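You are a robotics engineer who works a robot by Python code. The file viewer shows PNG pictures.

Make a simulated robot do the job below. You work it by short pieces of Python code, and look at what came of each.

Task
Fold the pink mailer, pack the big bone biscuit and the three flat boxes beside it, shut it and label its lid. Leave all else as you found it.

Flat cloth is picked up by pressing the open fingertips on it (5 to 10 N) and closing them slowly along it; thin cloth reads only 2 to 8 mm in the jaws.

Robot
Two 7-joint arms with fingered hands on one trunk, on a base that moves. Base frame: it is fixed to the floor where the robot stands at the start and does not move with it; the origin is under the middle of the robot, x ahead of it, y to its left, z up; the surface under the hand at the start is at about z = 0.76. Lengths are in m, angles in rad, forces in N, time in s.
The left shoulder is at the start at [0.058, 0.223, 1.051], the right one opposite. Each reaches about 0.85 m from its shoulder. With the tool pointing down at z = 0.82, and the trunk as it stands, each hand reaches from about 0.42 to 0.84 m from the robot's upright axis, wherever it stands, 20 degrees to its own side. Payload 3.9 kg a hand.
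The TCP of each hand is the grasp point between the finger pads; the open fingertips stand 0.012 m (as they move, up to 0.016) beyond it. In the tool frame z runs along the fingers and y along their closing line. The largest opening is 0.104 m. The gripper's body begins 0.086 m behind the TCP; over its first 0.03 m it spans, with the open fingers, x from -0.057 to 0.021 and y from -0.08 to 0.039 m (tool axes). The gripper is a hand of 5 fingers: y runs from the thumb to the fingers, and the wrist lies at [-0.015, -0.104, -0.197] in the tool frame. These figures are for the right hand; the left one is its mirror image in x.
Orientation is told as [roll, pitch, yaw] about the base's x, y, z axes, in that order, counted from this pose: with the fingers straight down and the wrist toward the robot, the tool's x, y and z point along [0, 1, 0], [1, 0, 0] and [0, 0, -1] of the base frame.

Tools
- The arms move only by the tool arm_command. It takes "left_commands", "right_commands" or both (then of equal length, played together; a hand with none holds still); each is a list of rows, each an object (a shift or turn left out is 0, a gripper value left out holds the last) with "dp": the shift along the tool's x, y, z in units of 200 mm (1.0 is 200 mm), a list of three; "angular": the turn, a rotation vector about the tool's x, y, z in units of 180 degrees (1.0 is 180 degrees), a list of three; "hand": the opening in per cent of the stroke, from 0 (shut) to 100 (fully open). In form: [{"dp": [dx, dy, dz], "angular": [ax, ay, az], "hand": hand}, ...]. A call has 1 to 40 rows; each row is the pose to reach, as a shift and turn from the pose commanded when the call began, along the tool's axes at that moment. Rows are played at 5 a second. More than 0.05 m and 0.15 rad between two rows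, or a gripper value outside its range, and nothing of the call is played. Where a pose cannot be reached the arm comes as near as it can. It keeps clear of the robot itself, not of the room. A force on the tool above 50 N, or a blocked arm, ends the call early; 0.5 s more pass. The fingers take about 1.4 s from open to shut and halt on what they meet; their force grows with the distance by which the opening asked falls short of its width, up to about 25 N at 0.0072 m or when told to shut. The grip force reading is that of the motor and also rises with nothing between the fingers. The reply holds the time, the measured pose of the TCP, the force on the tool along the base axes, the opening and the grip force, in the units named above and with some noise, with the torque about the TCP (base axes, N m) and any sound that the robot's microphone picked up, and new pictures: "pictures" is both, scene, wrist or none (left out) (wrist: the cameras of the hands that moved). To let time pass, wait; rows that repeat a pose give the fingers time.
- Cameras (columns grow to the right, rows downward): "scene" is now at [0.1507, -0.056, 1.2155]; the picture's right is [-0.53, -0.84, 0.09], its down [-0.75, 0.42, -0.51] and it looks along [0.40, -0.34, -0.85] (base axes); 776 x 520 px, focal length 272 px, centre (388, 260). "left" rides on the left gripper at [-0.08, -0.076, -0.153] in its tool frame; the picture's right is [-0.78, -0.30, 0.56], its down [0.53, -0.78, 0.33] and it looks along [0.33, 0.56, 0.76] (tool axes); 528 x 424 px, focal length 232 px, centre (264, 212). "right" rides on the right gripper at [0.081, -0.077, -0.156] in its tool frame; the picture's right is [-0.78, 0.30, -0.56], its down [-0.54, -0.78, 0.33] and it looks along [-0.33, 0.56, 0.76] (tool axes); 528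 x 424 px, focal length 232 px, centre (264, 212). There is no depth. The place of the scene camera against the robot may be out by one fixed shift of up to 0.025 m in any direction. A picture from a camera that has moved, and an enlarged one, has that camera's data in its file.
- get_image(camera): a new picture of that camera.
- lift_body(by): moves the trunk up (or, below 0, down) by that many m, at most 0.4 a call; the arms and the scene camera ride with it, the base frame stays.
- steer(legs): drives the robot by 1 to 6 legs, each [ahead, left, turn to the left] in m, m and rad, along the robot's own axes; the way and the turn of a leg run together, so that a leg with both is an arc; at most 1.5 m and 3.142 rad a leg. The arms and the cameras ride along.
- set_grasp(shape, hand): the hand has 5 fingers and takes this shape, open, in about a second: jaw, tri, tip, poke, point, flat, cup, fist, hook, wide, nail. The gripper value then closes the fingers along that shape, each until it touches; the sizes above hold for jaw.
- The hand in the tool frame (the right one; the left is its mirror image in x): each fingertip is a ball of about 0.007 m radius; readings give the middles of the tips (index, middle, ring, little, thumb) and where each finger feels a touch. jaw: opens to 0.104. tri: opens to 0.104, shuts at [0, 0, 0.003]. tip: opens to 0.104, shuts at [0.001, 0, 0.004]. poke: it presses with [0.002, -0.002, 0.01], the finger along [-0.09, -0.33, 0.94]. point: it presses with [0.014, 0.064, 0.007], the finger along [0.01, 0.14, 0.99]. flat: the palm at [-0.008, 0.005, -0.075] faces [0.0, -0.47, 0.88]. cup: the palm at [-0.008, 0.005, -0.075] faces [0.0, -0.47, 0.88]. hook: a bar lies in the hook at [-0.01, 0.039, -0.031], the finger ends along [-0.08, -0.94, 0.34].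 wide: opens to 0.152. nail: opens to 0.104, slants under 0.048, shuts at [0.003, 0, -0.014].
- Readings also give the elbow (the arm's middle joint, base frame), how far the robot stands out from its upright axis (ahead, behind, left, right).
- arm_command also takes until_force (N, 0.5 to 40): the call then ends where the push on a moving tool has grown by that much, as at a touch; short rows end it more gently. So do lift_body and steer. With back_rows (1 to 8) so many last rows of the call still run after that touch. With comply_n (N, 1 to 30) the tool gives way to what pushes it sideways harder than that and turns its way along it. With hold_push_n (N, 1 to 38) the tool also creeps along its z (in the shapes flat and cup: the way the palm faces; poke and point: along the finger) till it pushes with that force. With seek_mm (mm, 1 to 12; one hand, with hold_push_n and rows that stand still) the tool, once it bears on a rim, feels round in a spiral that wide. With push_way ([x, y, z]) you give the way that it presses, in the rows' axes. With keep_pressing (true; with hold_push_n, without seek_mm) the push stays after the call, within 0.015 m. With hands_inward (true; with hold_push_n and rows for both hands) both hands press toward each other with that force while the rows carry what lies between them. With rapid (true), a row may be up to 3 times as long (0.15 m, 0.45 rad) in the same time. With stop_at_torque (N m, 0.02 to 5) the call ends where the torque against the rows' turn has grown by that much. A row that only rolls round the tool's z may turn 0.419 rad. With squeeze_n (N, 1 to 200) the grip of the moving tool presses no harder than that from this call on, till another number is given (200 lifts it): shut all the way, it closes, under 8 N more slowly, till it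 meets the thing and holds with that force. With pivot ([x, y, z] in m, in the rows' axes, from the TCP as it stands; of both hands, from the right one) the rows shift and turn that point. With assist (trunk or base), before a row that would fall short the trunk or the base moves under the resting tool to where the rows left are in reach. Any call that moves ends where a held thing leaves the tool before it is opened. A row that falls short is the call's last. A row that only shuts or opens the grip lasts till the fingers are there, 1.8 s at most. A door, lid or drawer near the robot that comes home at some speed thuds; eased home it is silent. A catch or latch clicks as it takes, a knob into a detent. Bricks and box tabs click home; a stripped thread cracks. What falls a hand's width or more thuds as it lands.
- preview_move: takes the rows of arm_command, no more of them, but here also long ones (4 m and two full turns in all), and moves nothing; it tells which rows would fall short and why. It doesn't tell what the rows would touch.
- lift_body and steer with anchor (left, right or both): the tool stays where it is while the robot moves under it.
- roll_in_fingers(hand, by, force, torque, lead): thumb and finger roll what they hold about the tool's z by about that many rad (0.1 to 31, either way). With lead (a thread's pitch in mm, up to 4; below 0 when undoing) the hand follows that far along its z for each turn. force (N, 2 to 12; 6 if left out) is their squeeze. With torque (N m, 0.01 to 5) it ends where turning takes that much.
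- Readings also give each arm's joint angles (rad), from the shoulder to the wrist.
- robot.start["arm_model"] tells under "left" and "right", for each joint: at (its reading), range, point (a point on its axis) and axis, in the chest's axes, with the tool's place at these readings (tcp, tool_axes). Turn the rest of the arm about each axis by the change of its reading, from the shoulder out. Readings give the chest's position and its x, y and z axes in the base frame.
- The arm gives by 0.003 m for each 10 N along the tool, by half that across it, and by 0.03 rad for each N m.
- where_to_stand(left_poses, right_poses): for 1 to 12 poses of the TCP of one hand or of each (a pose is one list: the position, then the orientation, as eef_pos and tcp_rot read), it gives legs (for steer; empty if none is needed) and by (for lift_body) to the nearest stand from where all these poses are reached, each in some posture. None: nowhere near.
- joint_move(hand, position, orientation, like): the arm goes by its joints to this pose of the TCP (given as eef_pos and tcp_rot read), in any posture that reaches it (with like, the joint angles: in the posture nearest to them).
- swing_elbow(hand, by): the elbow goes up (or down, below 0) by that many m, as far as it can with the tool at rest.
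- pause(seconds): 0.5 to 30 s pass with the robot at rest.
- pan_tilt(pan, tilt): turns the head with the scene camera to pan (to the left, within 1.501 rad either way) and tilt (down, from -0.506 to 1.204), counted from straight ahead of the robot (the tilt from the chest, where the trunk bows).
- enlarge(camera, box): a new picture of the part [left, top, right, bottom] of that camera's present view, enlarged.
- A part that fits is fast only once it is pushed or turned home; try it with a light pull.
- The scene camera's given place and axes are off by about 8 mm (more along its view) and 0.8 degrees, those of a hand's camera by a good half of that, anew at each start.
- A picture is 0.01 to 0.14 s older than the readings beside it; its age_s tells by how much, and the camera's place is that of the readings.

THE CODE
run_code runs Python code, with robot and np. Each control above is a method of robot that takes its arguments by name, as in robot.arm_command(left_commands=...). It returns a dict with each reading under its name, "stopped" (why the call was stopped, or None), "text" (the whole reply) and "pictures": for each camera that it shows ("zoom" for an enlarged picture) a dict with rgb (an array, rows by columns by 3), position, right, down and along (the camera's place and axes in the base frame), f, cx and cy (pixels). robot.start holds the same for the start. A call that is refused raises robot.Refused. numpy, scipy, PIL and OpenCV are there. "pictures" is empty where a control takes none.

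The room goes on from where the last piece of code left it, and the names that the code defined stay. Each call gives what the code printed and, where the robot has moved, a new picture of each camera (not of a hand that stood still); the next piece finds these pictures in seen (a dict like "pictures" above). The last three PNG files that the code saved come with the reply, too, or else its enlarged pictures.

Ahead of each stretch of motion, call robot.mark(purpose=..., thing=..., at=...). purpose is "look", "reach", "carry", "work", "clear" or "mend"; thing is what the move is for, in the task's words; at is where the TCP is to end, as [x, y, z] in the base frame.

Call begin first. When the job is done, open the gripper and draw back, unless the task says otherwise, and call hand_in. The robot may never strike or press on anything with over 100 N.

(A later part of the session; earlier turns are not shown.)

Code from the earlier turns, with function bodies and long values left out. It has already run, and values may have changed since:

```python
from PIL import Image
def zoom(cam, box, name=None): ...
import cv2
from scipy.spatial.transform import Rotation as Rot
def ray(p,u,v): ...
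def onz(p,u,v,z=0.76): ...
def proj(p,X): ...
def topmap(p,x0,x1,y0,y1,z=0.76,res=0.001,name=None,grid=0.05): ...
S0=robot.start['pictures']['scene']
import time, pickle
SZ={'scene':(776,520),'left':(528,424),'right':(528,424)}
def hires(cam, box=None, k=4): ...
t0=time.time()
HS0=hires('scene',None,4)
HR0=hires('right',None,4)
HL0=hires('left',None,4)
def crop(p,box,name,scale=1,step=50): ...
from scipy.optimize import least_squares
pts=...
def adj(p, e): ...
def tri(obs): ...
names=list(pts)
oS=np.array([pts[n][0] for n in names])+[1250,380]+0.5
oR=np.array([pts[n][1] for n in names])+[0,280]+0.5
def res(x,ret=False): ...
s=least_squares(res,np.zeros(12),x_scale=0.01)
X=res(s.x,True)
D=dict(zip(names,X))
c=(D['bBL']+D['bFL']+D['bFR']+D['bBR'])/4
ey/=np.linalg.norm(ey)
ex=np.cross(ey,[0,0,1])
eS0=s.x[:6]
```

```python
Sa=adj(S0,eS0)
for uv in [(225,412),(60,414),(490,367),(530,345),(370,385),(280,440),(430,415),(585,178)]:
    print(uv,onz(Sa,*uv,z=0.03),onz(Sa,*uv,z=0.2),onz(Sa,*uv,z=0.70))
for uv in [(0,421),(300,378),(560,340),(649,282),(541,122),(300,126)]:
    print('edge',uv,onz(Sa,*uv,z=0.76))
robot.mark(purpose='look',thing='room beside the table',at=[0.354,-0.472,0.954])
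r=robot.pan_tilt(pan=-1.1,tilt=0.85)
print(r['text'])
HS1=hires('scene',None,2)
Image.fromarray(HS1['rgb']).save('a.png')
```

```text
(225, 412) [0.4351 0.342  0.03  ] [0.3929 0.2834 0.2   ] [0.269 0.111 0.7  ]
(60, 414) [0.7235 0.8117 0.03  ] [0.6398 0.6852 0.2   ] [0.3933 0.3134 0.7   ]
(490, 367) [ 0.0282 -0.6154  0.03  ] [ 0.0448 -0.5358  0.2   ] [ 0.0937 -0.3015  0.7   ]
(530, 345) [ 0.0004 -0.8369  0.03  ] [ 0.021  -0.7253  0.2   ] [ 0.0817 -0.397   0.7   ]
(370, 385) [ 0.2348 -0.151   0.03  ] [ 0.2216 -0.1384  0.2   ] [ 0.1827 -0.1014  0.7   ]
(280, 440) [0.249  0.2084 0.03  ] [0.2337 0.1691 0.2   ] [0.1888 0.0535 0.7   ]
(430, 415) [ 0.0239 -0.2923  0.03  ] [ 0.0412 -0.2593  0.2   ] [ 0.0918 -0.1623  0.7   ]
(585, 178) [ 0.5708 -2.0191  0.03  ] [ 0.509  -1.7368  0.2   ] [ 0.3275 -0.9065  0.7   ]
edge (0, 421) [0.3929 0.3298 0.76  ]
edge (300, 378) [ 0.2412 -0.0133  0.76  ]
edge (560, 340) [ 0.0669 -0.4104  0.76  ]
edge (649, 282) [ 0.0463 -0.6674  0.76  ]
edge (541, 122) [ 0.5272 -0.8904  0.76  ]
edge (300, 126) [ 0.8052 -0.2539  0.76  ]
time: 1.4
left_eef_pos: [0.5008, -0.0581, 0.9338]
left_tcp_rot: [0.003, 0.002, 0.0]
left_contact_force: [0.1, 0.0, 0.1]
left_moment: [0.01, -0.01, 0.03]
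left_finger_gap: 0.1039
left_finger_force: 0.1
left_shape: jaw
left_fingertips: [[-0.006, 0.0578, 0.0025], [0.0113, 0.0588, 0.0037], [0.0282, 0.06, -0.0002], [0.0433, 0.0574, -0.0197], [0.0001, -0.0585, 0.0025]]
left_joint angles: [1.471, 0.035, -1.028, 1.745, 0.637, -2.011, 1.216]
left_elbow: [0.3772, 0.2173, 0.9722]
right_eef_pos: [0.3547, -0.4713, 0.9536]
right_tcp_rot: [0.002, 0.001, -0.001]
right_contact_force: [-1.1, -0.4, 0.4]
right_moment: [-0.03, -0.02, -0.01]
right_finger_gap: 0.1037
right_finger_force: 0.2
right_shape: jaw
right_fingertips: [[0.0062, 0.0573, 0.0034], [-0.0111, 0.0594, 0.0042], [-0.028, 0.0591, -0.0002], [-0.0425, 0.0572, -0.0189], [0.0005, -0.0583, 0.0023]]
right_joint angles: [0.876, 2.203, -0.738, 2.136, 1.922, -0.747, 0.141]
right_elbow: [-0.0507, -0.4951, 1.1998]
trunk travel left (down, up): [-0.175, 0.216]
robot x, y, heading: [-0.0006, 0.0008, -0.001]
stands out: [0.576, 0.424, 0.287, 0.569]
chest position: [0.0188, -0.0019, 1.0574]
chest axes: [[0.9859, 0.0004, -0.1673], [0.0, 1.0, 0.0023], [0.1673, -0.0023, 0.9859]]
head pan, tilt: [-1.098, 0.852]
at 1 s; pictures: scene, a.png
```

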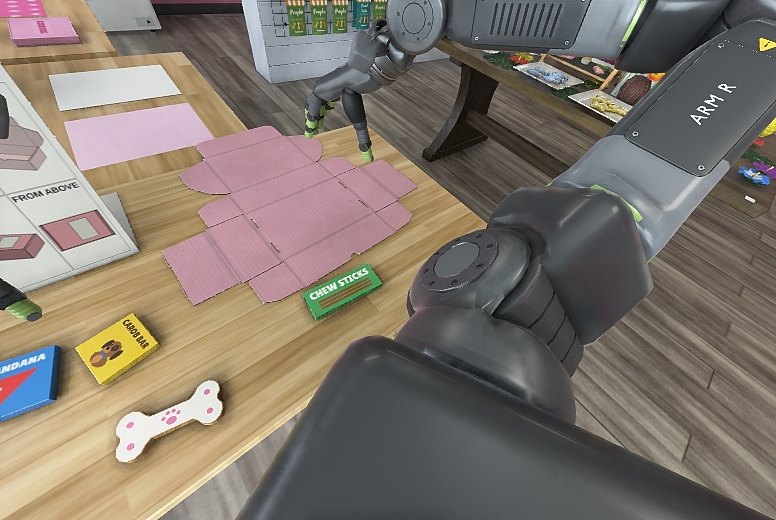

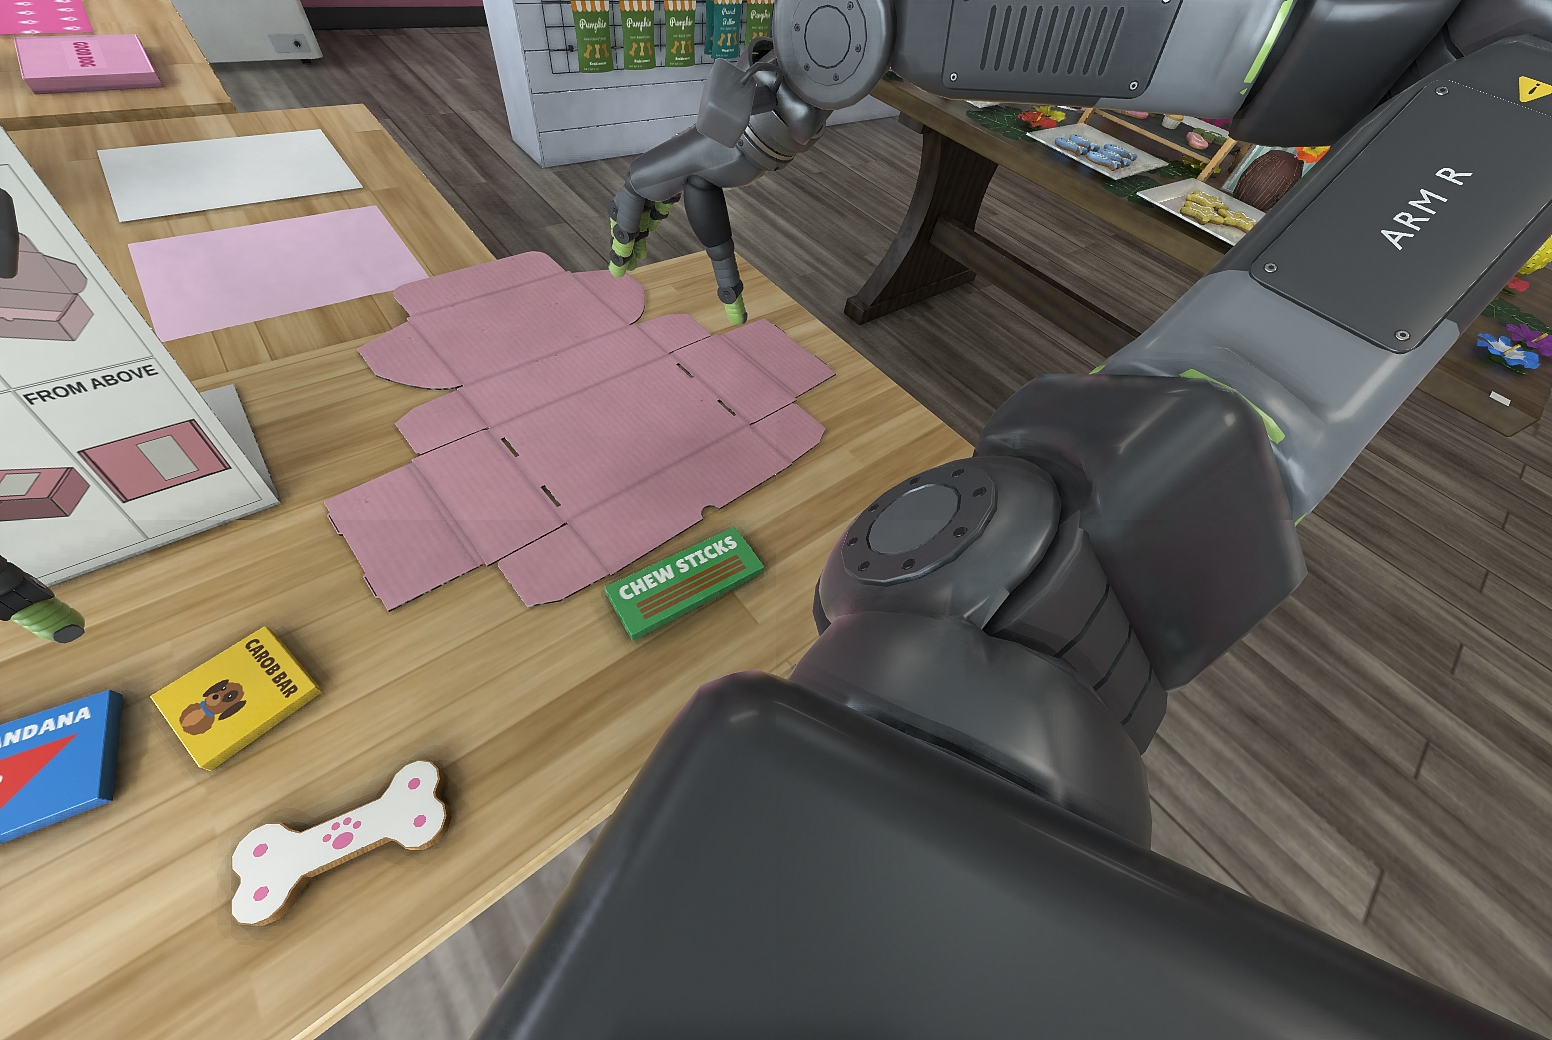

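```python
AM=robot.start['arm_model']
R0m=np.array([[0,1,0],[1,0,0],[0,0,-1]],float).T
def rpy2R(r): return Rot.from_euler('xyz',r).as_matrix()@R0m
def R2rpy(R): return Rot.from_matrix(R@R0m.T).as_euler('xyz')
def Rx(a): return Rot.from_euler('x',a,degrees=True).as_matrix()
def Ry(a): return Rot.from_euler('y',a,degrees=True).as_matrix()
def Rz(a): return Rot.from_euler('z',a,degrees=True).as_matrix()
ST=dict(r)
def chest(st=None):
    st=st or ST
    A=np.array(st['chest axes']).T; U,_,Vt=np.linalg.svd(A)
    return np.array(st['chest position']),U@Vt
def fk(h,q,all=False):
    m=AM[h]; R=np.eye(3); t=np.zeros(3); P=[];A=[]
    for i in range(7):
        a=np.array(m['axis'][i]); a=a/np.linalg.norm(a); p=np.array(m['point'][i])
        P.append(R@p+t); A.append(R@a)
        Ri=Rot.from_rotvec(a*(q[i]-m['at'][i])).as_matrix()
        t=R@(p-Ri@p)+t; R=R@Ri
    T=np.array(m['tool_axes']).T; U,_,Vt=np.linalg.svd(T)
    out=(R@np.array(m['tcp'])+t,R@(U@Vt))
    return out+(np.array(P),np.array(A)) if all else out
def ik(h,pos,R,q0,ch=None,w=0.02,iters=150):
    cp,cR=ch or chest()
    p=cR.T@(np.array(pos)-cp); Rt=cR.T@R
    lim=np.array(AM[h]['range']); q=np.array(q0,float); mid=lim.mean(1); half=(lim[:,1]-lim[:,0])/2
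    for it in range(iters):
        pp,RR,P,A=fk(h,q,True)
        e=np.r_[p-pp,0.3*Rot.from_matrix(Rt@RR.T).as_rotvec()]
        J=np.vstack([np.cross(A,pp-P).T,0.3*A.T])
        Ji=J.T@np.linalg.inv(J@J.T+1e-4*np.eye(6))
        s=(q-mid)/half
        dq=Ji@e+(np.eye(7)-Ji@J)@(-w*10*s**5)*(it<iters-15)
        q=np.clip(q+dq*min(1,0.3/np.abs(dq).max()),lim[:,0],lim[:,1])
    pp,RR,P,A=fk(h,q,True)
    return q,np.linalg.norm(p-pp),np.linalg.norm(Rot.from_matrix(Rt@RR.T).as_rotvec()),(cR@P.T).T+cp
for h in('left','right'):
    p,R=fk(h,ST[h+'_joint angles']); cp,cR=chest(); print(cR@p+cp,ST[h+'_eef_pos'],R2rpy(cR@R))
# poses in the box frame, seen from a stand d behind the box centre (virtual, about the present robot)
def OR(yaw=0,pitch=0,roll=0): 
    # yaw about vertical; pitch>0 tips the fingers forward (away from the wrist); roll about the forward line
    return Rz(yaw)@Ry(-pitch)@Rx(roll)@R0m
tests={'front0':([-0.14,-0.06,0.012],OR(0)),'front0p':([-0.14,-0.06,0.012],OR(0,20)),'front30':([-0.14,-0.06,0.012],OR(30)),'side':([0,-0.27,0.012],OR(90)),'side2':([0,-0.11,0.15],OR(90)),
 'side3':([0,-0.10,0.04],OR(90)),'hold':([0,-0.05,0.012],OR(60)),'lid':([0.25,-0.17,0.012],OR(70)),'lid2':([0.25,-0.17,0.012],OR(90,30))}
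for d in (0.55,0.6):
  print('d',d)
  for n,(p,R) in tests.items():
    P=np.array(p)+[d,0,0.76]
    q,ep,er,J=ik('right',P,R,[1.0,1.0,-0.8,1.7,1.0,-1.0,0.5])
    w=robot.where_to_stand(right_poses=[list(P)+list(R2rpy(R))])
    print(n,np.round(q,2),round(ep,4),round(er,3),np.round(J[3],2),w['text'][:150])
```

```text
[ 0.4989 -0.0558  0.9336] [0.5008, -0.0581, 0.9338] [0.0012 0.0013 0.0006]
[ 0.3533 -0.4684  0.9558] [0.3547, -0.4713, 0.9536] [0.0005 0.0006 0.0006]
d 0.55
front0 [ 1.58  0.54 -1.73  2.28  0.68 -1.62  1.78] 0.0 0.0 [ 0.34 -0.37  1.  ] legs: []
by: 0.0
front0p [ 0.16  0.05 -0.69  2.38 -0.54 -1.51  0.49] 0.0 0.0 [ 0.07 -0.23  0.72] legs: []
by: 0.0
front30 [ 1.3   0.73 -1.42  2.29  0.68 -1.32  1.04] 0.0 0.0 [ 0.29 -0.43  0.94] legs: []
by: 0.0
side [ 1.28  0.83 -1.04  1.24  1.84 -1.43 -1.27] 0.0 0.0 [ 0.27 -0.45  0.96] legs: []
by: -0.1
side2 [ 1.6   0.6  -1.16  1.38  1.86 -1.43 -0.8 ] 0.0 0.0 [ 0.34 -0.39  1.02] legs: []
by: -0.1
side3 [ 1.36  0.57 -1.13  1.38  1.71 -1.31 -0.89] 0.0 0.0 [ 0.33 -0.39  0.96] legs: []
by: -0.1
hold [ 1.28  0.56 -1.17  1.61  1.26 -1.08 -0.12] 0.0 0.0 [ 0.32 -0.38  0.93] legs: []
by: 0.0
lid [ 1.51  0.18 -0.95  0.33  1.52 -1.27 -1.24] 0.098 0.046 [ 0.38 -0.27  0.99] legs: [[0.225, 0.075, 0.0], [0.0, 0.0, 0.262]]
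by: 0.1
lid2 [ 1.53  0.18 -0.65  0.03  1.8  -1.6  -1.82] 0.1445 0.06 [ 0.38 -0.27  1.  ] legs: None
by: None
d 0.6
front0 [ 1.53  0.55 -1.64  2.12  0.68 -1.54  1.62] 0.0 0.0 [ 0.34 -0.38  0.99] legs: []
by: 0.0
front0p [ 0.36  0.13 -0.68  2.25 -0.39 -1.53  0.6 ] 0.0 0.0 [ 0.14 -0.25  0.73] legs: []
by: 0.0
front30 [ 1.3   0.69 -1.36  2.12  0.75 -1.26  0.9 ] 0.0 0.0 [ 0.3  -0.42  0.94] legs: []
by: 0.0
side [ 1.37  0.65 -1.05  0.91  1.8  -1.5  -1.41] 0.0 0.0 [ 0.31 -0.41  0.96] legs: [[0.075, -0.075, 0.0]]
by: 0.0
side2 [ 1.63  0.47 -1.15  1.08  1.84 -1.49 -0.95] 0.0 0.0 [ 0.36 -0.35  1.03] legs: [[0.075, 0.0, 0.0]]
by: 0.0
side3 [ 1.41  0.44 -1.1   1.08  1.71 -1.37 -1.04] 0.0 0.0 [ 0.35 -0.35  0.96] legs: [[0.075, 0.0, 0.0]]
by: 0.0
hold [ 1.31  0.45 -1.13  1.36  1.32 -1.09 -0.29] 0.0 0.0 [ 0.34 -0.35  0.93] legs: []
by: -0.1
lid [ 1.57  0.1  -1.    0.12  1.63 -1.13 -1.38] 0.1137 0.153 [ 0.38 -0.24  1.01] legs: [[0.225, 0.075, 0.0], [0.0, 0.0, 0.262]]
by: 0.1
lid2 [ 1.54  0.17 -0.66  0.03  1.8  -1.58 -1.81] 0.1896 0.077 [ 0.38 -0.27  1.  ] legs: [[1.2, 0.375, 0.0], [0.0, 0.0, -0.524]]
by: -0.1
at 1 s; pictures: scene
```

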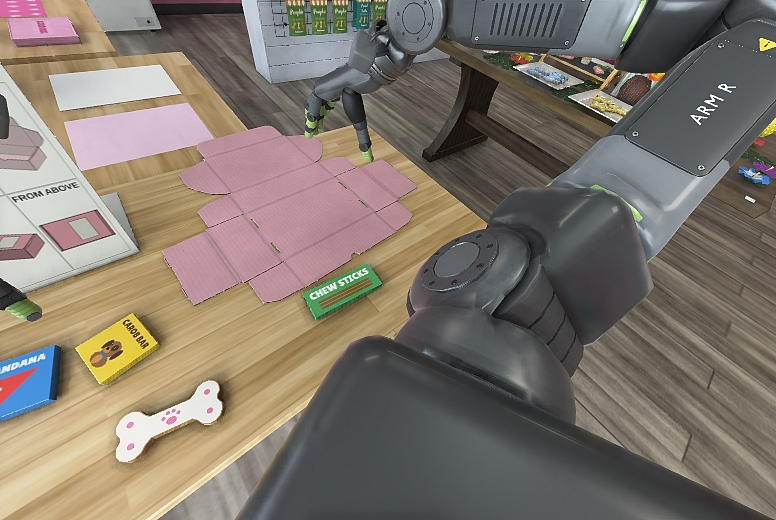

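```python
tests={'front0':([-0.15,-0.06,0.012],OR(0)),'front0p':([-0.15,-0.06,0.012],OR(0,20)),'front30':([-0.15,-0.06,0.012],OR(30,15)),'side':([0,-0.27,0.012],OR(90)),'sidep':([0,-0.27,0.012],OR(80,20)),'side2':([0,-0.11,0.15],OR(90)),
 'side3':([0,-0.10,0.04],OR(90)),'hold':([0,-0.05,0.012],OR(60)),'lid':([0.32,-0.06,0.0],OR(0)),'lid1':([0.32,-0.06,0.0],OR(0,-15)),'lid2':([0.05,-0.06,0.27],OR(0,0)),'bear':([0.10,-0.18,0.04],OR(60,20))}
for d in (0.48,0.51):
  print('d',d)
  for n,(p,R) in tests.items():
    P=np.array(p)+[d,0,0.76]
    q,ep,er,J=ik('right',P,R,[1.0,1.0,-0.8,1.7,1.0,-1.0,0.5])
    w=robot.where_to_stand(right_poses=[list(P)+list(R2rpy(R))])
    print(n,np.round(q,2),round(ep,4),round(er,3),np.round(J[3],2),w['text'][:150].replace('\n',' '))
```

```text
d 0.48
front0 [ 1.66  0.42 -1.9   2.5   0.69 -1.75  2.1 ] 0.0 0.0 [ 0.36 -0.34  1.02] legs: [] by: 0.0
front0p [-0.12  0.04 -0.82  2.51 -0.78 -1.43  0.46] 0.0129 0.035 [-0.02 -0.22  0.73] legs: [] by: 0.1
front30 [ 0.59  0.74 -1.08  2.51  0.07 -1.42  0.86] 0.0458 0.114 [ 0.17 -0.43  0.82] legs: [] by: 0.1
side [ 1.13  1.02 -0.97  1.59  1.85 -1.35 -1.15] 0.0 0.0 [ 0.22 -0.49  0.96] legs: [] by: 0.0
sidep [ 0.65  0.92 -0.36  1.55  1.91 -1.36 -1.21] 0.0 0.0 [ 0.17 -0.48  0.88] legs: [] by: 0.0
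side2 [ 1.56  0.75 -1.15  1.72  1.86 -1.36 -0.62] 0.0 0.0 [ 0.31 -0.43  1.02] legs: [] by: 0.0
side3 [ 1.31  0.73 -1.14  1.72  1.68 -1.24 -0.71] 0.0 0.0 [ 0.29 -0.43  0.95] legs: [] by: 0.0
hold [ 1.24  0.67 -1.21  1.9   1.16 -1.08  0.09] 0.0 0.0 [ 0.3  -0.41  0.93] legs: [] by: 0.0
lid [ 1.56 -0.21 -1.46  0.04  1.19 -0.79  0.36] 0.0368 0.011 [ 0.37 -0.14  1.  ] legs: [[0.15, 0.075, 0.0]] by: 0.0
lid1 [ 1.58 -0.2  -1.22  0.03  1.01 -1.05  0.28] 0.0823 0.06 [ 0.37 -0.14  1.01] legs: [[0.15, 0.075, 0.0], [0.0, 0.0, 0.262]] by: 0.0
lid2 [ 2.19  0.49 -1.57  1.75  1.38 -1.51  1.27] 0.0 0.0 [ 0.33 -0.36  1.18] legs: [] by: 0.0
bear [ 0.9   0.75 -0.59  1.56  1.57 -1.03 -0.71] 0.0 0.0 [ 0.24 -0.44  0.88] legs: [] by: 0.0
d 0.51
front0 [ 1.63  0.49 -1.83  2.42  0.68 -1.7   1.97] 0.0 0.0 [ 0.35 -0.36  1.01] legs: [] by: 0.0
front0p [-0.01  0.03 -0.76  2.49 -0.68 -1.47  0.46] 0.0 0.0 [ 0.01 -0.22  0.73] legs: [] by: 0.0
front30 [ 0.72  0.76 -1.12  2.51  0.17 -1.36  0.91] 0.0124 0.03 [ 0.2  -0.44  0.84] legs: [] by: 0.1
side [ 1.2   0.94 -1.01  1.45  1.85 -1.39 -1.2 ] 0.0 0.0 [ 0.24 -0.48  0.95] legs: [] by: 0.0
sidep [ 0.78  0.87 -0.44  1.42  1.9  -1.39 -1.24] 0.0 0.0 [ 0.2  -0.47  0.88] legs: [] by: 0.0
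side2 [ 1.58  0.69 -1.16  1.59  1.86 -1.38 -0.7 ] 0.0 0.0 [ 0.32 -0.42  1.02] legs: [] by: 0.0
side3 [ 1.33  0.67 -1.14  1.59  1.7  -1.27 -0.78] 0.0 0.0 [ 0.31 -0.41  0.95] legs: [] by: 0.0
hold [ 1.26  0.63 -1.19  1.78  1.2  -1.08  0.01] 0.0 0.0 [ 0.31 -0.4   0.93] legs: [] by: 0.0
lid [ 1.54 -0.2  -1.52  0.03  1.25 -0.77  0.36] 0.0728 0.021 [ 0.37 -0.14  0.99] legs: [[0.15, 0.075, 0.0], [0.0, 0.0, 0.262]] by: 0.0
lid1 [ 1.58 -0.2  -1.24  0.03  1.02 -1.04  0.28] 0.1119 0.08 [ 0.37 -0.14  1.01] legs: [[0.15, 0.15, 0.0], [0.0, 0.0, 0.524]] by: 0.0
lid2 [ 2.15  0.45 -1.56  1.64  1.35 -1.49  1.19] 0.0 0.0 [ 0.34 -0.35  1.17] legs: [] by: 0.0
bear [ 0.97  0.67 -0.59  1.41  1.57 -1.07 -0.78] 0.0 0.0 [ 0.26 -0.42  0.88] legs: [] by: 0.0
at 1 s; pictures: scene
```

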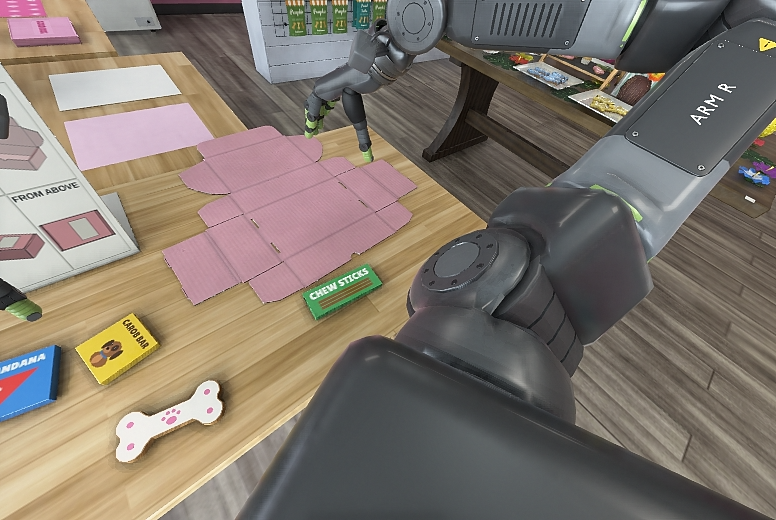

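```python
c0=c.copy(); yaw0=np.arctan2(ex[1],ex[0])
rx,ry,rh=ST['robot x, y, heading']
tgt=c0[:2]-0.51*ex[:2]
dw=tgt-[rx,ry]
legs=[[0,0,float(yaw0-rh)],[float(dw@ex[:2]),float(dw@ey[:2]),0]]
print(legs)
robot.mark(purpose='reach',thing='pink mailer',at=[0.39,-0.50,0.934])
r=robot.steer(legs=legs); print(r['stopped'])
r=robot.pan_tilt(pan=0,tilt=0.8); ST=dict(r)
print(r['text'])
```

```text
[[0, 0, -0.34210173413349304], [0.032577395007832244, -0.28458794418195693, 0]]
None
time: 6.7
left_eef_pos: [0.3859, -0.5031, 0.9316]
left_tcp_rot: [0.0, 0.002, -0.349]
left_contact_force: [0.6, -0.7, -0.1]
left_moment: [0.0, 0.0, 0.01]
left_finger_gap: 0.1039
left_finger_force: 0.0
left_shape: jaw
left_fingertips: [[-0.006, 0.0578, 0.0025], [0.0113, 0.0588, 0.0037], [0.0282, 0.06, -0.0002], [0.0433, 0.0574, -0.0197], [0.0001, -0.0585, 0.0025]]
left_joint angles: [1.471, 0.037, -1.026, 1.745, 0.637, -2.011, 1.215]
left_elbow: [0.362, -0.2009, 0.9724]
right_eef_pos: [0.1071, -0.8404, 0.953]
right_tcp_rot: [0.001, 0.001, -0.348]
right_contact_force: [-0.3, 0.1, -0.1]
right_moment: [-0.02, 0.02, -0.03]
right_finger_gap: 0.1037
right_finger_force: 0.0
right_shape: jaw
right_fingertips: [[0.0062, 0.0573, 0.0034], [-0.0111, 0.0594, 0.0042], [-0.028, 0.0591, -0.0002], [-0.0425, 0.0572, -0.0189], [0.0005, -0.0583, 0.0023]]
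right_joint angles: [0.878, 2.204, -0.74, 2.136, 1.923, -0.749, 0.14]
right_elbow: [-0.28, -0.7222, 1.1986]
trunk travel left (down, up): [-0.175, 0.216]
robot x, y, heading: [-0.0654, -0.2762, -0.348]
stands out: [0.576, 0.424, 0.287, 0.569]
chest position: [-0.0471, -0.2844, 1.0572]
chest axes: [[0.9265, -0.3371, -0.1673], [0.3423, 0.9396, 0.0023], [0.1564, -0.0594, 0.9859]]
head pan, tilt: [0.0, 0.801]
at 7 s; pictures: scene, right, left
```

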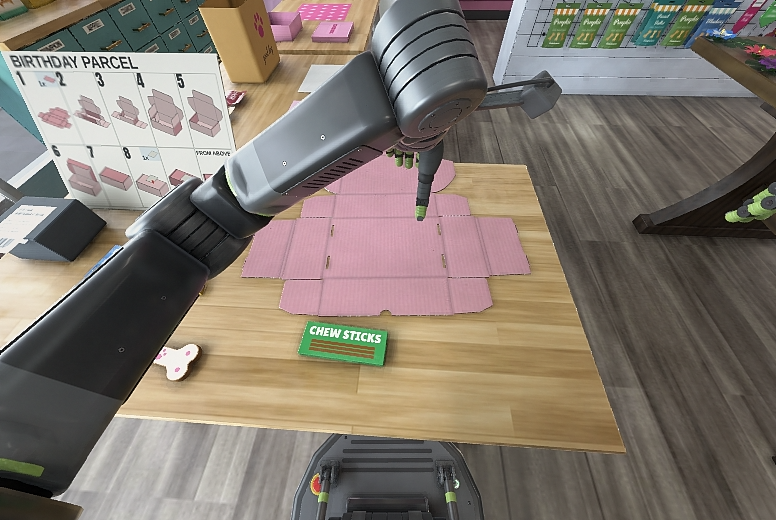

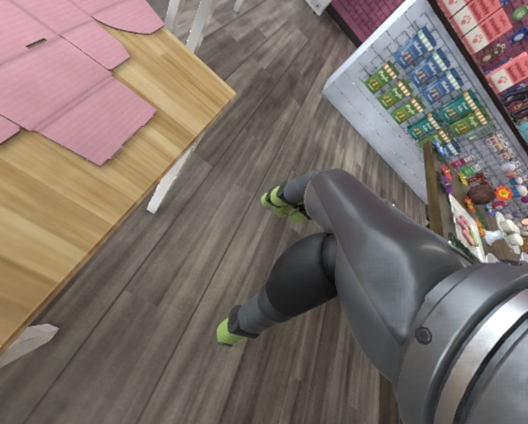

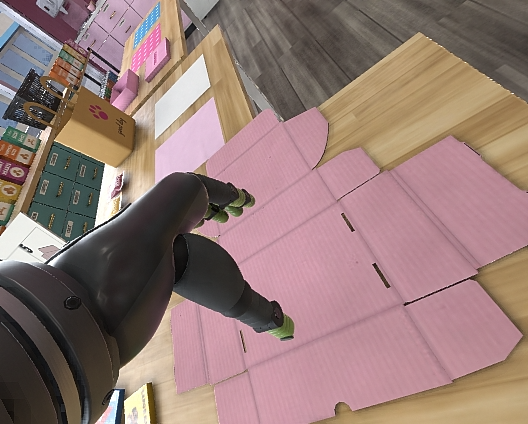

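```python
HS2=hires('scene',None,4); HR2=hires('right',None,4); HL2=hires('left',None,4)
pickle.dump((HS1,HS2,HR2,HL2),open('h2.pkl','wb'))
zoom('scene',[0,45,250,215],'a.png')
crop(HS2,[900,600,2200,1500],'b.png')
crop(HL2,[660,380,2112,1696],'c.png')
```

```text
at 7 s; pictures: a.png, b.png, c.png
```

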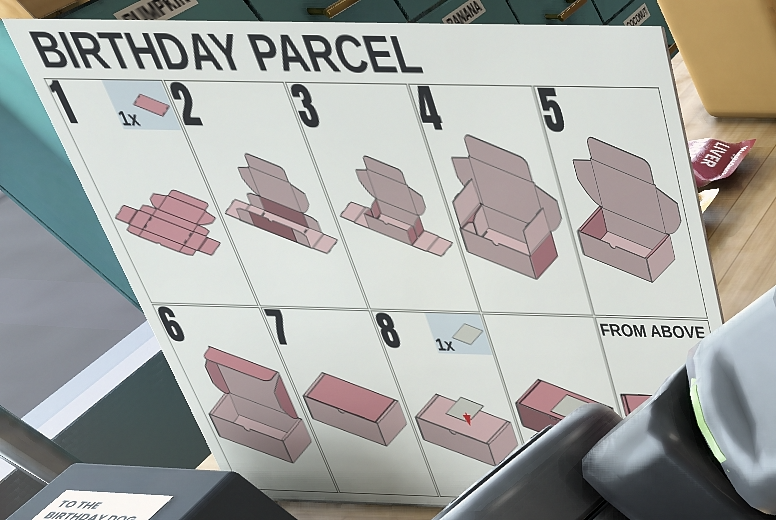

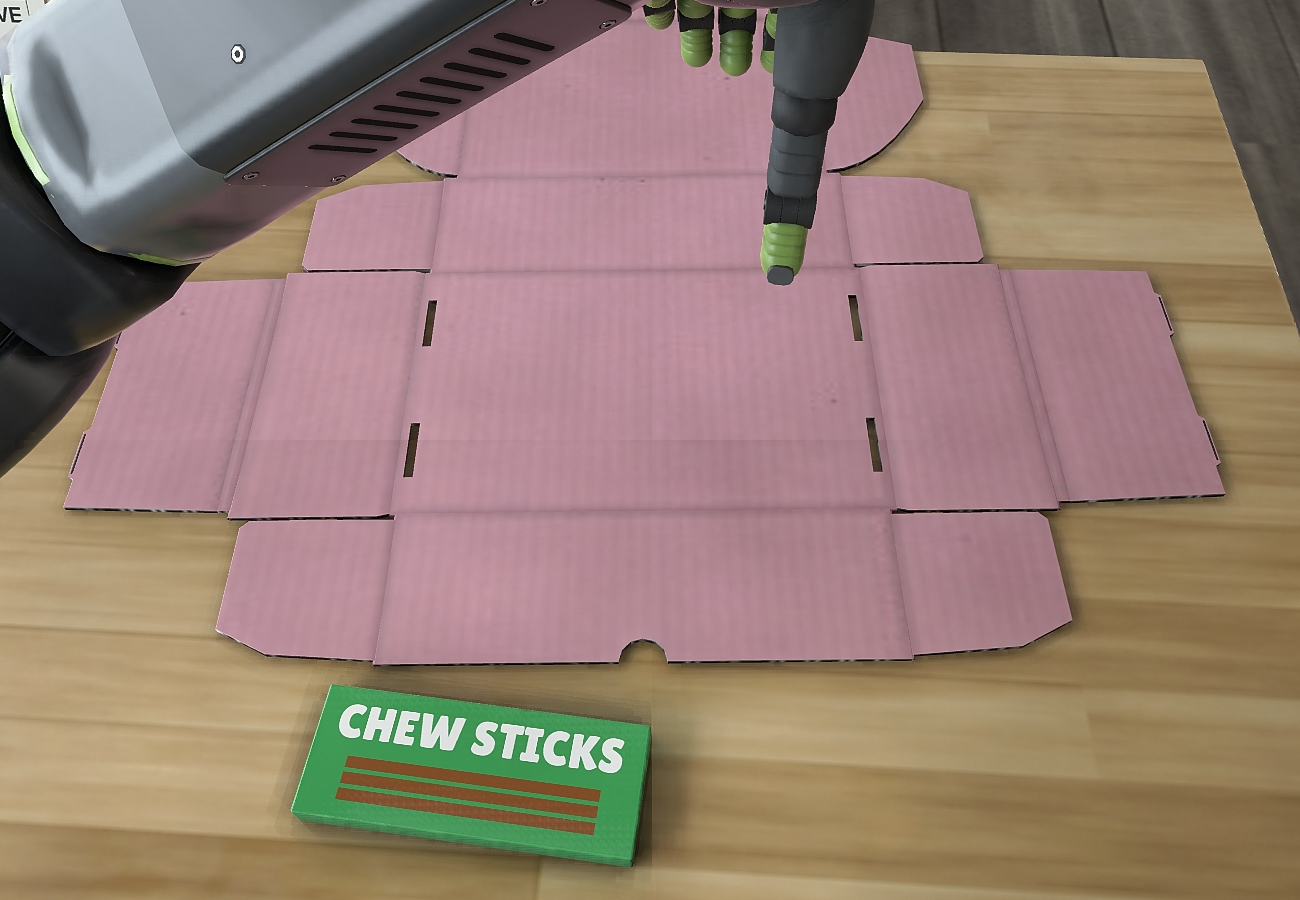

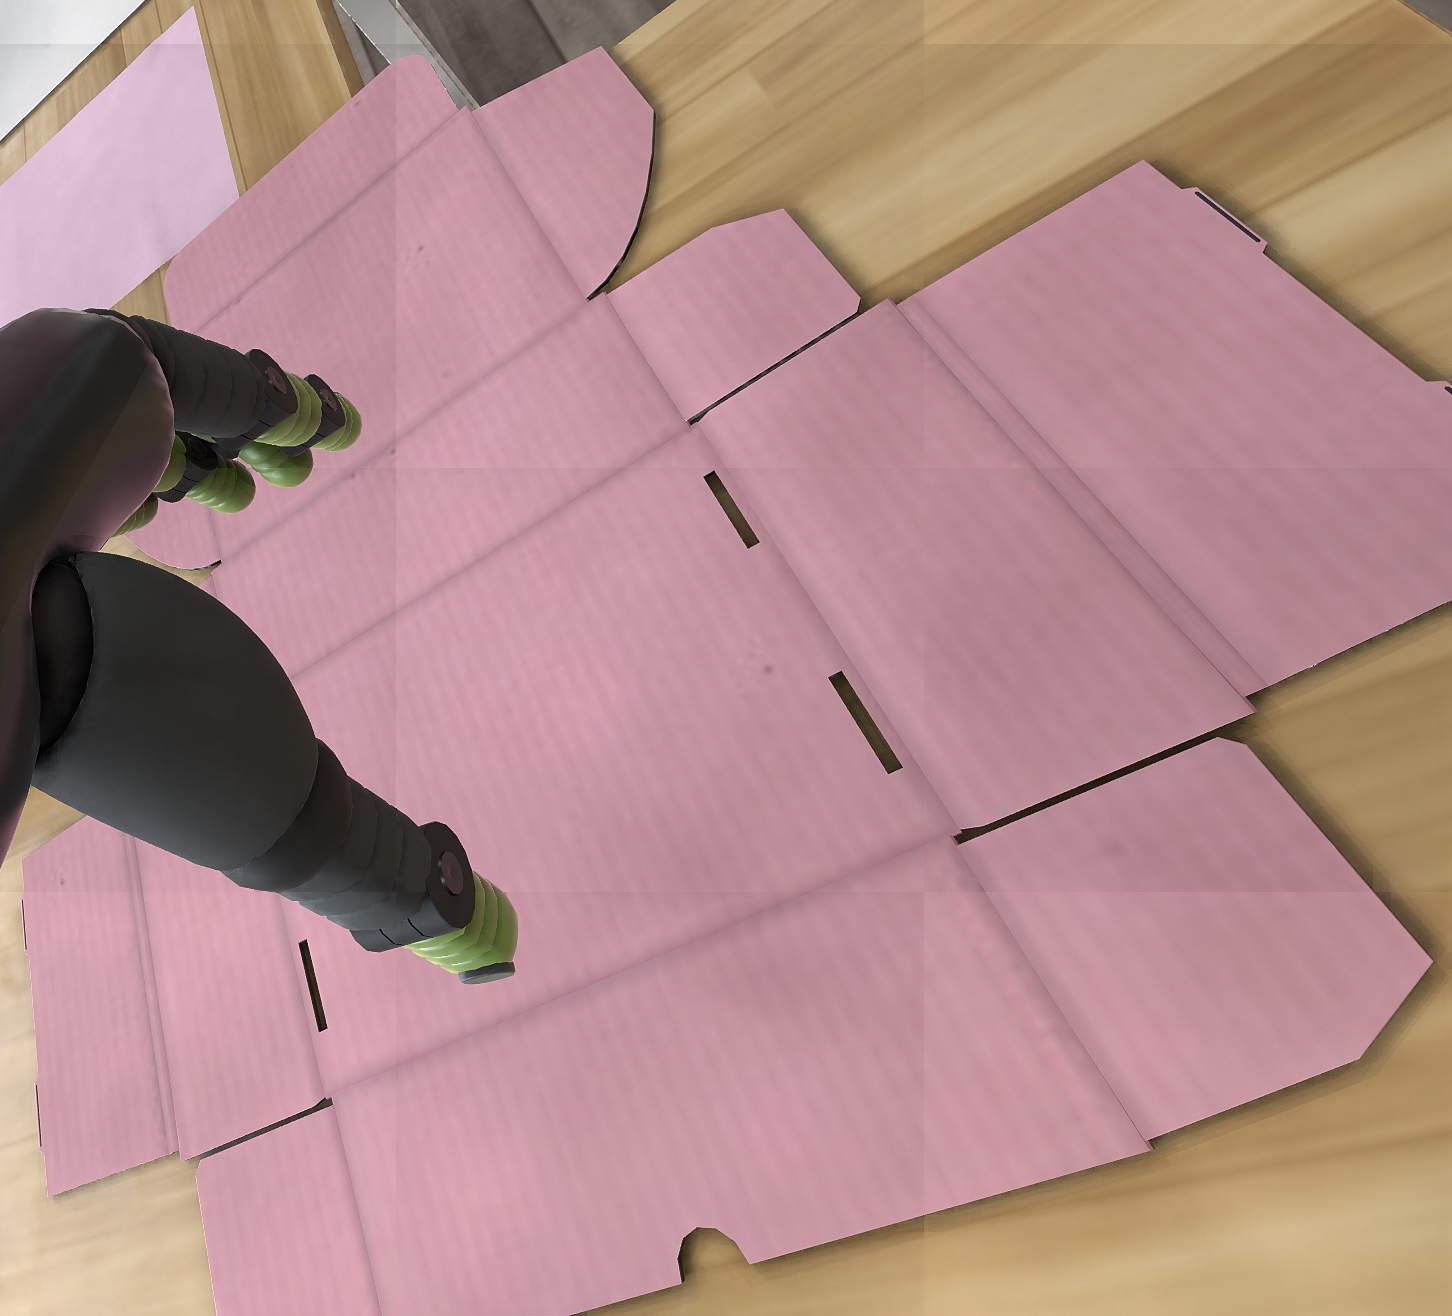

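```python
o0={n:pts[n][0] for n in pts}; o0.update(sRFf=(759,421),sRFn=(781,462),beRa=(756,225),beRb=(719,217),dfRa=(661,101),dfRb=(689,149),swRB=(806,286),iwLF=(75,579),lidR=(557,83))
o1={n:pts[n][1] for n in pts}
o2=dict(bBL=(431,271),bFL=(394,517),bFR=(891,511),bBR=(855,266),sLBf=(432,301),sLBn=(427,346),sLFf=(415,423),sLFn=(409,476),sRBf=(852,295),sRBn=(858,341),dot=(833,401),fwL=(374,663),fwR=(914,659),nL=(618,661),nR=(668,661),feRa=(1072,619),feRb=(1024,645),swRF=(1058,508),iwRF=(1224,493),iwRB=(1147,272),swLF=(228,518),swLB=(288,274),beLa=(316,200),beLb=(362,185),bwL=(457,176),bwR=(828,171),dot2=(182,313),sRFf=(870,418),sRFn=(878,471),beRa=(969,192),beRb=(922,178),dfRa=(912,44),dfRb=(923,99),swRB=(997,264),iwLF=(64,508))
o3=dict(bFL=(331,1100),bFR=(955,838),bBR=(690,423),sLFf=(304,941),sLFn=(323,1030),sRBf=(709,474),sRBn=(754,545),sRFf=(835,674),sRFn=(896,770),dot=(768,669),fwR=(1152,1149),nL=(681,1283),nR=(750,1263),feRa=(1433,961),feRb=(1360,1058),swRF=(1255,711),iwRB=(1143,160),swLF=(180,1160),iwLF=(48,1195),bwR=(589,298),bwL=(220,563),beRa=(784,208),beRb=(713,227),dfRa=(602,46),dfRb=(654,110),swRB=(890,298),dot2=(62,882),lidR=(466,106))
views=[(HS0,o0,(1250,380)),(HR0,o1,(0,280)),(HS2,o2,(900,600)),(HL2,o3,(660,380))]
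def tipW(st,h,i): return np.array(st[h+'_eef_pos'])+rpy2R(st[h+'_tcp_rot'])@np.array(st[h+'_fingertips'][i])
st0=robot.start; st2=dict(ST)
tipobs=[(0,tipW(st0,'right',4),(922,257),3),(0,tipW(st0,'right',0),(701,100),3),(1,tipW(st0,'right',4),(908,1055),8),(1,tipW(st0,'right',0),(1070,520),6),(1,tipW(st0,'right',1),(1128,555),6),(1,tipW(st0,'right',2),(1188,582),6),
 (2,tipW(st2,'left',4),(783,258),3),(2,tipW(st2,'left',1),(735,58),3),(2,tipW(st2,'left',2),(696,50),3),(3,tipW(st2,'left',4),(482,935),8),(3,tipW(st2,'left',0),(335,420),6),(3,tipW(st2,'left',1),(283,458),6),(3,tipW(st2,'left',2),(224,484),6)]
alln=sorted(set(o0)|set(o1)|set(o2)|set(o3))
def cams(x):
    E={'scene':x[0:6],'right':x[6:12],'left':x[12:18]}
    out=[]
    for i,(p,_,_) in enumerate(views):
        q=adj(p,E[p['cam']]+x[21+6*i:27+6*i])
        if p['cam']=='scene':
            hd=[0,0,-0.348][i]; q['position']=q['position']+Rz(np.degrees(hd))@x[18:21]
        out.append(q)
    return out
def res(x,ret=False):
    C=cams(x); rr=[]; X={}
    for n in alln:
        ob=[(C[i],np.array(o[n])+off+0.5) for i,(p,o,off) in enumerate(views) if n in o]
        X[n]=tri(ob)
        for cc,uv in ob: rr+=list((proj(cc,X[n])-uv)/1.0)
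    tr=[(proj(C[i],P)-(np.array(uv)+views[i][2]))/sg for i,P,uv,sg in tipobs]
    if ret: return X,tr
    z=np.array([X[n][2] for n in alln])
    return np.concatenate([rr,np.ravel(tr),x[0:3]/0.006,x[3:6]/0.01,x[6:9]/0.003,x[9:12]/0.005,x[12:15]/0.003,x[15:18]/0.005,x[18:21]/0.012,x[21:]/np.tile([.0006]*3+[.0015]*3,4),(z-z.mean())/0.001])
s=least_squares(res,np.zeros(45),x_scale=0.003,loss='soft_l1',max_nfev=25)
print(s.cost); print(s.x[:21].reshape(-1,3)); print(s.x[21:].reshape(-1,6))
D,tr=res(s.x,True); print(np.array(tr))
c=(D['bBL']+D['bFL']+D['bFR']+D['bBR'])/4
ey=(D['bBL']+D['bFL']-D['bFR']-D['bBR']+D['fwL']-D['fwR']+D['iwLF']-D['iwRF']+D['iwLB']-D['iwRB']); ey[2]=0; ey/=np.linalg.norm(ey); ex=np.cross(ey,[0,0,1])
print(c,np.degrees(np.arctan2(ex[1],ex[0])))
for n in alln: print(n, np.round(1000*np.array([(D[n]-c)@ex,(D[n]-c)@ey,D[n][2]-c[2]]),1),end='; ')
CAL=s.x.copy()
```

```text
49.20913085737833
[[ 0.0059 -0.0023  0.0048]
 [-0.0052 -0.0055  0.0064]
 [ 0.0063  0.0014  0.0016]
 [ 0.0035  0.0021  0.0061]
 [ 0.0058 -0.0015 -0.0103]
 [ 0.0019  0.0015  0.0025]
 [-0.0066 -0.0055 -0.0032]]
[[ 0.0001  0.0001  0.0001  0.0001  0.0001 -0.0003]
 [ 0.0001  0.0001  0.0001  0.0003  0.0002  0.0004]
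 [-0.     -0.0001 -0.0001 -0.0002 -0.0003  0.0004]
 [ 0.0001 -0.0001 -0.0001  0.0002  0.0001  0.0002]]
[[-0.1312  0.5761]
 [ 0.9029 -0.0475]
 [ 0.0182 -0.3443]
 [ 0.4348  0.1305]
 [-0.0361 -0.0775]
 [ 0.3273  0.6872]
 [ 0.0842  0.9026]
 [ 0.3864 -0.2372]
 [-0.0413 -0.6897]
 [-0.5621 -0.8224]
 [-0.2709  0.2848]
 [ 0.1592  0.0433]
 [ 0.135   0.1727]]
[ 0.4171 -0.4578  0.7634] -19.837660476968427
bBL [ 79.7 119.2  -0.5]; bBR [  79.6 -119.3    0.1]; bFL [-79.6 119.5  -0.2]; bFR [ -79.7 -119.3    0.6]; beLa [136.1 192.2   1.2]; beLb [148.8 167.5   1. ]; beRa [ 139.  -192.8   -1.1]; beRb [ 148.3 -167.4    1.5]; bwL [156.4 112.1  -0.1]; bwR [ 156.7 -111.8    0.4]; dfLa [273.2 178.7   0.8]; dfLb [221.7 178.8   0.5]; dfRa [ 275.  -178.2    1.8]; dfRb [ 222.1 -178.4   -0.1]; dot [-14.4 -97.8   0.6]; dot2 [ 49.8 251.3   1. ]; feRa [-136.8 -192.3    0.8]; feRb [-149.3 -168.1    1. ]; fwL [-154.3  119.     0. ]; fwR [-154.6 -119.2   -0.1]; iwLB [ 72.1 280.1   0.2]; iwLF [-72.4 279.9   0.2]; iwRB [  72.2 -280.2    0.7]; iwRF [ -72.  -279.9    0.5]; lidL [304.6 111.    0.8]; lidR [ 307.5 -110.    -0.8]; nL [-154.7   10.8    0.7]; nR [-154.7  -11.2    0.6]; sLBf [ 56.6 115.2   0.9]; sLBn [ 25.9 115.3  -0.3]; sLFf [-25.7 114.8   0.9]; sLFn [-57.3 115.    0.7]; sRBf [  56.5 -115.1    1.4]; sRBn [  25.7 -115.2    0.1]; sRFf [ -25.6 -115.4    1. ]; sRFn [ -57.1 -115.4    0.7]; swLB [ 78.1 198.6   0.7]; swLF [-79.  199.5  -0.2]; swRB [  79.3 -199.1   -0.1]; swRF [ -78.9 -198.7    0.7];
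at 7 s; pictures: none, as the robot has not moved
```

```python
from scipy.spatial.transform import Slerp, RotationSpline
from scipy.interpolate import PchipInterpolator, CubicSpline
ZT=0.760
BO=np.array([c[0],c[1],ZT]); BR=np.stack([ex,ey,[0,0,1]],1)
def W(p): return BO+BR@np.array(p,float)
def toB(P): return (np.array(P,float)-BO)@BR
def fixcam(p,cam):
    q=adj(p,{'scene':CAL[0:6],'right':CAL[6:12],'left':CAL[12:18]}[cam])
    if cam=='scene': q['position']=q['position']+Rz(np.degrees(ST['robot x, y, heading'][2]))@CAL[18:21]
    return q
CMD={}
def meas(h): return np.array(ST[h+'_eef_pos']),rpy2R(ST[h+'_tcp_rot'])
for h in('left','right'): CMD[h]=meas(h)
HAND={'left':100.,'right':100.}
def angB(R):
    y,p,r_=Rot.from_matrix(BR.T@R@R0m.T).as_euler('ZYX',degrees=True); return np.round([y,-p,r_],1)
def show(hs=('left','right')):
    print('t',ST['time'],'stopped:',ST.get('stopped'))
    for h in hs:
        p,R=meas(h)
        print(h,'B',np.round(1000*toB(p),1),'ypr',angB(R),'err',np.round(1000*(p-CMD[h][0])@BR,1),'F',np.round(np.array(ST[h+'_contact_force'])@BR,1),'gap',ST[h+'_finger_gap'],'ff',ST[h+'_finger_force'],'q',np.round(ST[h+'_joint angles'],2),'elb',np.round(toB(ST[h+'_elbow']),2))
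    known=('time','left_eef','left_tcp','left_contact','left_moment','left_finger_','left_shape','left_fingertips','left_joint','left_elbow','right_eef','right_tcp','right_contact','right_moment','right_finger_','right_shape','right_fingertips','right_joint','right_elbow','trunk','robot x','stands','chest','head')
    for l in ST['text'].split('\n'):
        if not l.startswith(known): print('  >',l)
def tips(h): return np.round(1000*np.array([toB(tipW(ST,h,i)) for i in range(5)]),1)
def upd(r):
    global ST
    ST={**{k:v for k,v in ST.items() if k not in('stopped',)},**r}
    return r
def plan(h,wps,v=0.04,w=0.12,n=None,ease=True):
    # wps: list of (posB, R_B or None, hand or None); smooth path from the commanded pose
    P=[CMD[h][0]]; Rs=[CMD[h][1]]; G=[HAND[h]]
    for wp in wps:
        p,R,g=(list(wp)+[None,None])[:3]
        P.append(P[-1] if p is None else W(p)); Rs.append(Rs[-1] if R is None else BR@R); G.append(G[-1] if g is None else g)
    P=np.array(P); Q=Rot.from_matrix(np.array(Rs))
    d=np.array([max(np.linalg.norm(P[i+1]-P[i])/v,(Q[i+1]*Q[i].inv()).magnitude()/w,abs(G[i+1]-G[i])/25,0.05) for i in range(len(P)-1)])
    s=np.r_[0,np.cumsum(d)]
    PB=(P-BO)@BR
    fp=PchipInterpolator(s,PB); fr=Slerp(s,Q)
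    N=n or int(np.ceil(s[-1]*(1.15 if ease else 1)))+(1 if ease and s[-1]>1.5 else 0)
    while True:
        u=np.arange(1,N+1)/N
        if ease and N>3:
            vel=np.minimum(1,np.minimum((np.arange(N)+1)/2.2,(N-np.arange(N))/2.6)); u=np.cumsum(vel)/vel.sum()
        ss=np.clip(u*s[-1],0,s[-1])
        pp=fp(ss)@BR.T+BO; rr=fr(ss); gg=np.interp(ss,s,G)
        allp=np.vstack([P[0],pp]); allr=Rot.concatenate([Q[0],rr])
        if np.linalg.norm(np.diff(allp,axis=0),axis=1).max()<0.049 and (allr[1:]*allr[:-1].inv()).magnitude().max()<0.147: break
        N+=1
    return [(pp[i],rr[i].as_matrix(),float(gg[i])) for i in range(N)]
def torows(h,path):
    p0,Rr=CMD[h]
    return [{'dp':list(map(float,Rr.T@(p-p0)/0.2)),'angular':list(map(float,Rot.from_matrix(Rr.T@R).as_rotvec()/np.pi)),'hand':float(np.clip(g,0,100))} for p,R,g in path]
def paths(L=None,R=None,v=0.04,w=0.12,n=None,ease=True,hold=0):
    pl={h:plan(h,x,v,w,n,ease) for h,x in(('left',L),('right',R)) if x}
    while len({len(p) for p in pl.values()})>1:
        N=max(len(p) for p in pl.values()); pl={h:plan(h,x,v,w,N,ease) for h,x in(('left',L),('right',R)) if x}
    return {h:p+[p[-1]]*hold for h,p in pl.items()}
def prev(L=None,R=None,**k):
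    pl=paths(L,R,**k)
    r=robot.preview_move(**{h+'_commands':torows(h,p[:40]) for h,p in pl.items()}); print('rows',[len(p) for p in pl.values()],r['text'][:700]); return r
def play(pl,quiet=False,**kw):
    N=len(next(iter(pl.values())))
    for a in range(0,N,40):
        sub={h:p[a:a+40] for h,p in pl.items()}
        r=upd(robot.arm_command(**{h+'_commands':torows(h,p) for h,p in sub.items()},**kw))
        for h,p in sub.items():
            HAND[h]=p[-1][2]
            m=meas(h)
            if r['stopped'] or 'hold_push_n' in kw or 'comply_n' in kw or np.linalg.norm(m[0]-p[-1][0])>0.006: 
                CMD[h]=m
            else: CMD[h]=(p[-1][0],p[-1][1])
        if r['stopped']: break
    if not quiet: show(list(pl))
    return r
def go(L=None,R=None,v=0.04,w=0.12,n=None,ease=True,hold=0,quiet=False,**kw):
    return play(paths(L,R,v,w,n,ease,hold),quiet,**kw)
def mark(purpose,thing,pB): robot.mark(purpose=purpose,thing=thing,at=[float(x) for x in np.round(W(pB),3)])
def shape(h,s):
    r=upd(robot.set_grasp(shape=s,hand=h)); HAND[h]=100.; print(h,s,r['stopped'],np.round(1000*np.array(r[h+'_fingertips'])).tolist(),r[h+'_finger_gap'])
def curB(h): return toB(CMD[h][0])
def curR(h): return BR.T@CMD[h][1]
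show()
prev(L=[([-0.01,0.04,0.12],OR(-40)),([-0.005,0.07,0.04],OR(-70))],R=[([-0.16,-0.2,0.16],OR(5,5)),([-0.155,-0.07,0.05],OR(10,10),30)])
```

```text
t 6.7 stopped: None
left B [-14.  -53.2 171.6] ypr [-0.2 -0.1  0. ] err [0. 0. 0.] F [ 0.8 -0.5 -0.1] gap 0.1039 ff 0.0 q [ 1.47  0.04 -1.03  1.74  0.64 -2.01  1.22] elb [-0.14  0.22  0.21]
right B [-161.8 -465.   193. ] ypr [-0.1 -0.1  0.1] err [0. 0. 0.] F [-0.3 -0.  -0.1] gap 0.1037 ff 0.0 q [ 0.88  2.2  -0.74  2.14  1.92 -0.75  0.14] elb [-0.57 -0.49  0.44]
rows [14, 14] right hand would fall short: row 5, 6, 7, 8, 9, 10, 11, 12, 13, 14 (row 5: joint 4 at its end (1 is at the shoulder); short by 0.008 m and 0.0 rad; the last pose is in reach with the trunk moved by 0.05 m; with assist the robot looks for a place from which the rows are in reach)
left fingertips at the last pose, as now bent (base frame): [[0.43, -0.446, 0.799], [0.447, -0.447, 0.798], [0.464, -0.448, 0.802], [0.479, -0.445, 0.821], [0.435, -0.329, 0.8]]
right fingertips at the last pose, as now bent (base frame): [[0.305, -0.474, 0.819], [0.303, -0.491, 0.819], [0.299, -0.508, 0.822], [0.292, -0.522, 0.841], [0.19, -0.46, 0.8]]
at 7 s; pictures: scene
```

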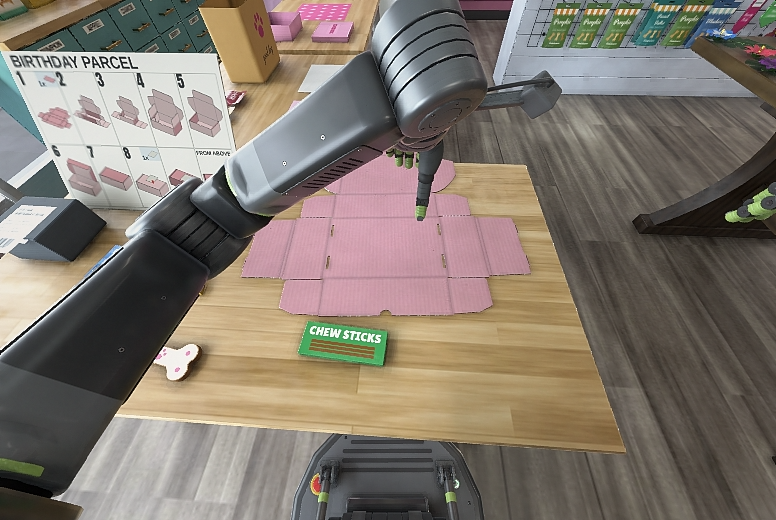

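```python
def pose6(p,R): return [float(x) for x in list(W(p))+list(R2rpy(BR@R))]
RP=[([-0.155,-0.07,0.05],OR(10,10)),([-0.155,-0.07,0.0],OR(10,10)),([0,-0.28,0.0],OR(90,10)),([0,-0.11,0.15],OR(90)),([0,-0.1,0.03],OR(90)),([0.15,-0.15,0.0],OR(0,0)),([0.13,-0.19,0.0],OR(60,15)),([0.1,-0.18,0.04],OR(60,20))]
print(robot.where_to_stand(right_poses=[pose6(*x) for x in RP])['text'])
for p,R in RP:
    out=[]
    for dz in (0,0.05,0.1):
        cp,cR=chest(); q,ep,er,J=ik('right',W(p),BR@R,[1.0,1.0,-0.8,1.7,1.0,-1.0,0.5],ch=(cp+[0,0,dz],cR))
        out.append((round(q[3],2),round(ep,3)))
    print(p,out)
prev(R=[([-0.10,-0.2,0.12],OR(0,0)),([-0.14,-0.06,0.05],OR(0,5),30),([-0.145,-0.06,0.0],OR(0,5),30)]);
```

```text
legs: [[0.075, 0.0, 0.0]]
by: 0.1
[-0.155, -0.07, 0.05] [(np.float64(2.51), np.float64(0.028)), (np.float64(2.51), np.float64(0.003)), (np.float64(2.42), np.float64(0.0))]
[-0.155, -0.07, 0.0] [(np.float64(2.51), np.float64(0.003)), (np.float64(2.42), np.float64(0.0)), (np.float64(2.3), np.float64(0.0))]
[0, -0.28, 0.0] [(np.float64(1.3), np.float64(0.0)), (np.float64(1.22), np.float64(0.0)), (np.float64(1.11), np.float64(0.0))]
[0, -0.11, 0.15] [(np.float64(1.56), np.float64(0.0)), (np.float64(1.58), np.float64(0.0)), (np.float64(1.57), np.float64(0.0))]
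[0, -0.1, 0.03] [(np.float64(1.56), np.float64(0.0)), (np.float64(1.51), np.float64(0.0)), (np.float64(1.44), np.float64(0.0))]
[0.15, -0.15, 0.0] [(np.float64(1.37), np.float64(0.0)), (np.float64(1.3), np.float64(0.0)), (np.float64(1.21), np.float64(0.0))]
[0.13, -0.19, 0.0] [(np.float64(1.14), np.float64(0.0)), (np.float64(1.05), np.float64(0.0)), (np.float64(0.91), np.float64(0.0))]
[0.1, -0.18, 0.04] [(np.float64(1.38), np.float64(0.0)), (np.float64(1.31), np.float64(0.0)), (np.float64(1.22), np.float64(0.0))]
rows [16] right hand would fall short: row 13, 14, 15, 16 (row 13: joint 1, 2, 4 at its end (1 is at the shoulder); short by 0.022 m and 0.017 rad; another posture of the arm reaches the last pose; with assist the robot looks for a place from which the rows are in reach)
right fingertips at the last pose, as now bent (base frame): [[0.316, -0.478, 0.764], [0.312, -0.495, 0.763], [0.306, -0.511, 0.767], [0.297, -0.523, 0.786], [0.205, -0.444, 0.755]]
at 7 s; pictures: scene
```

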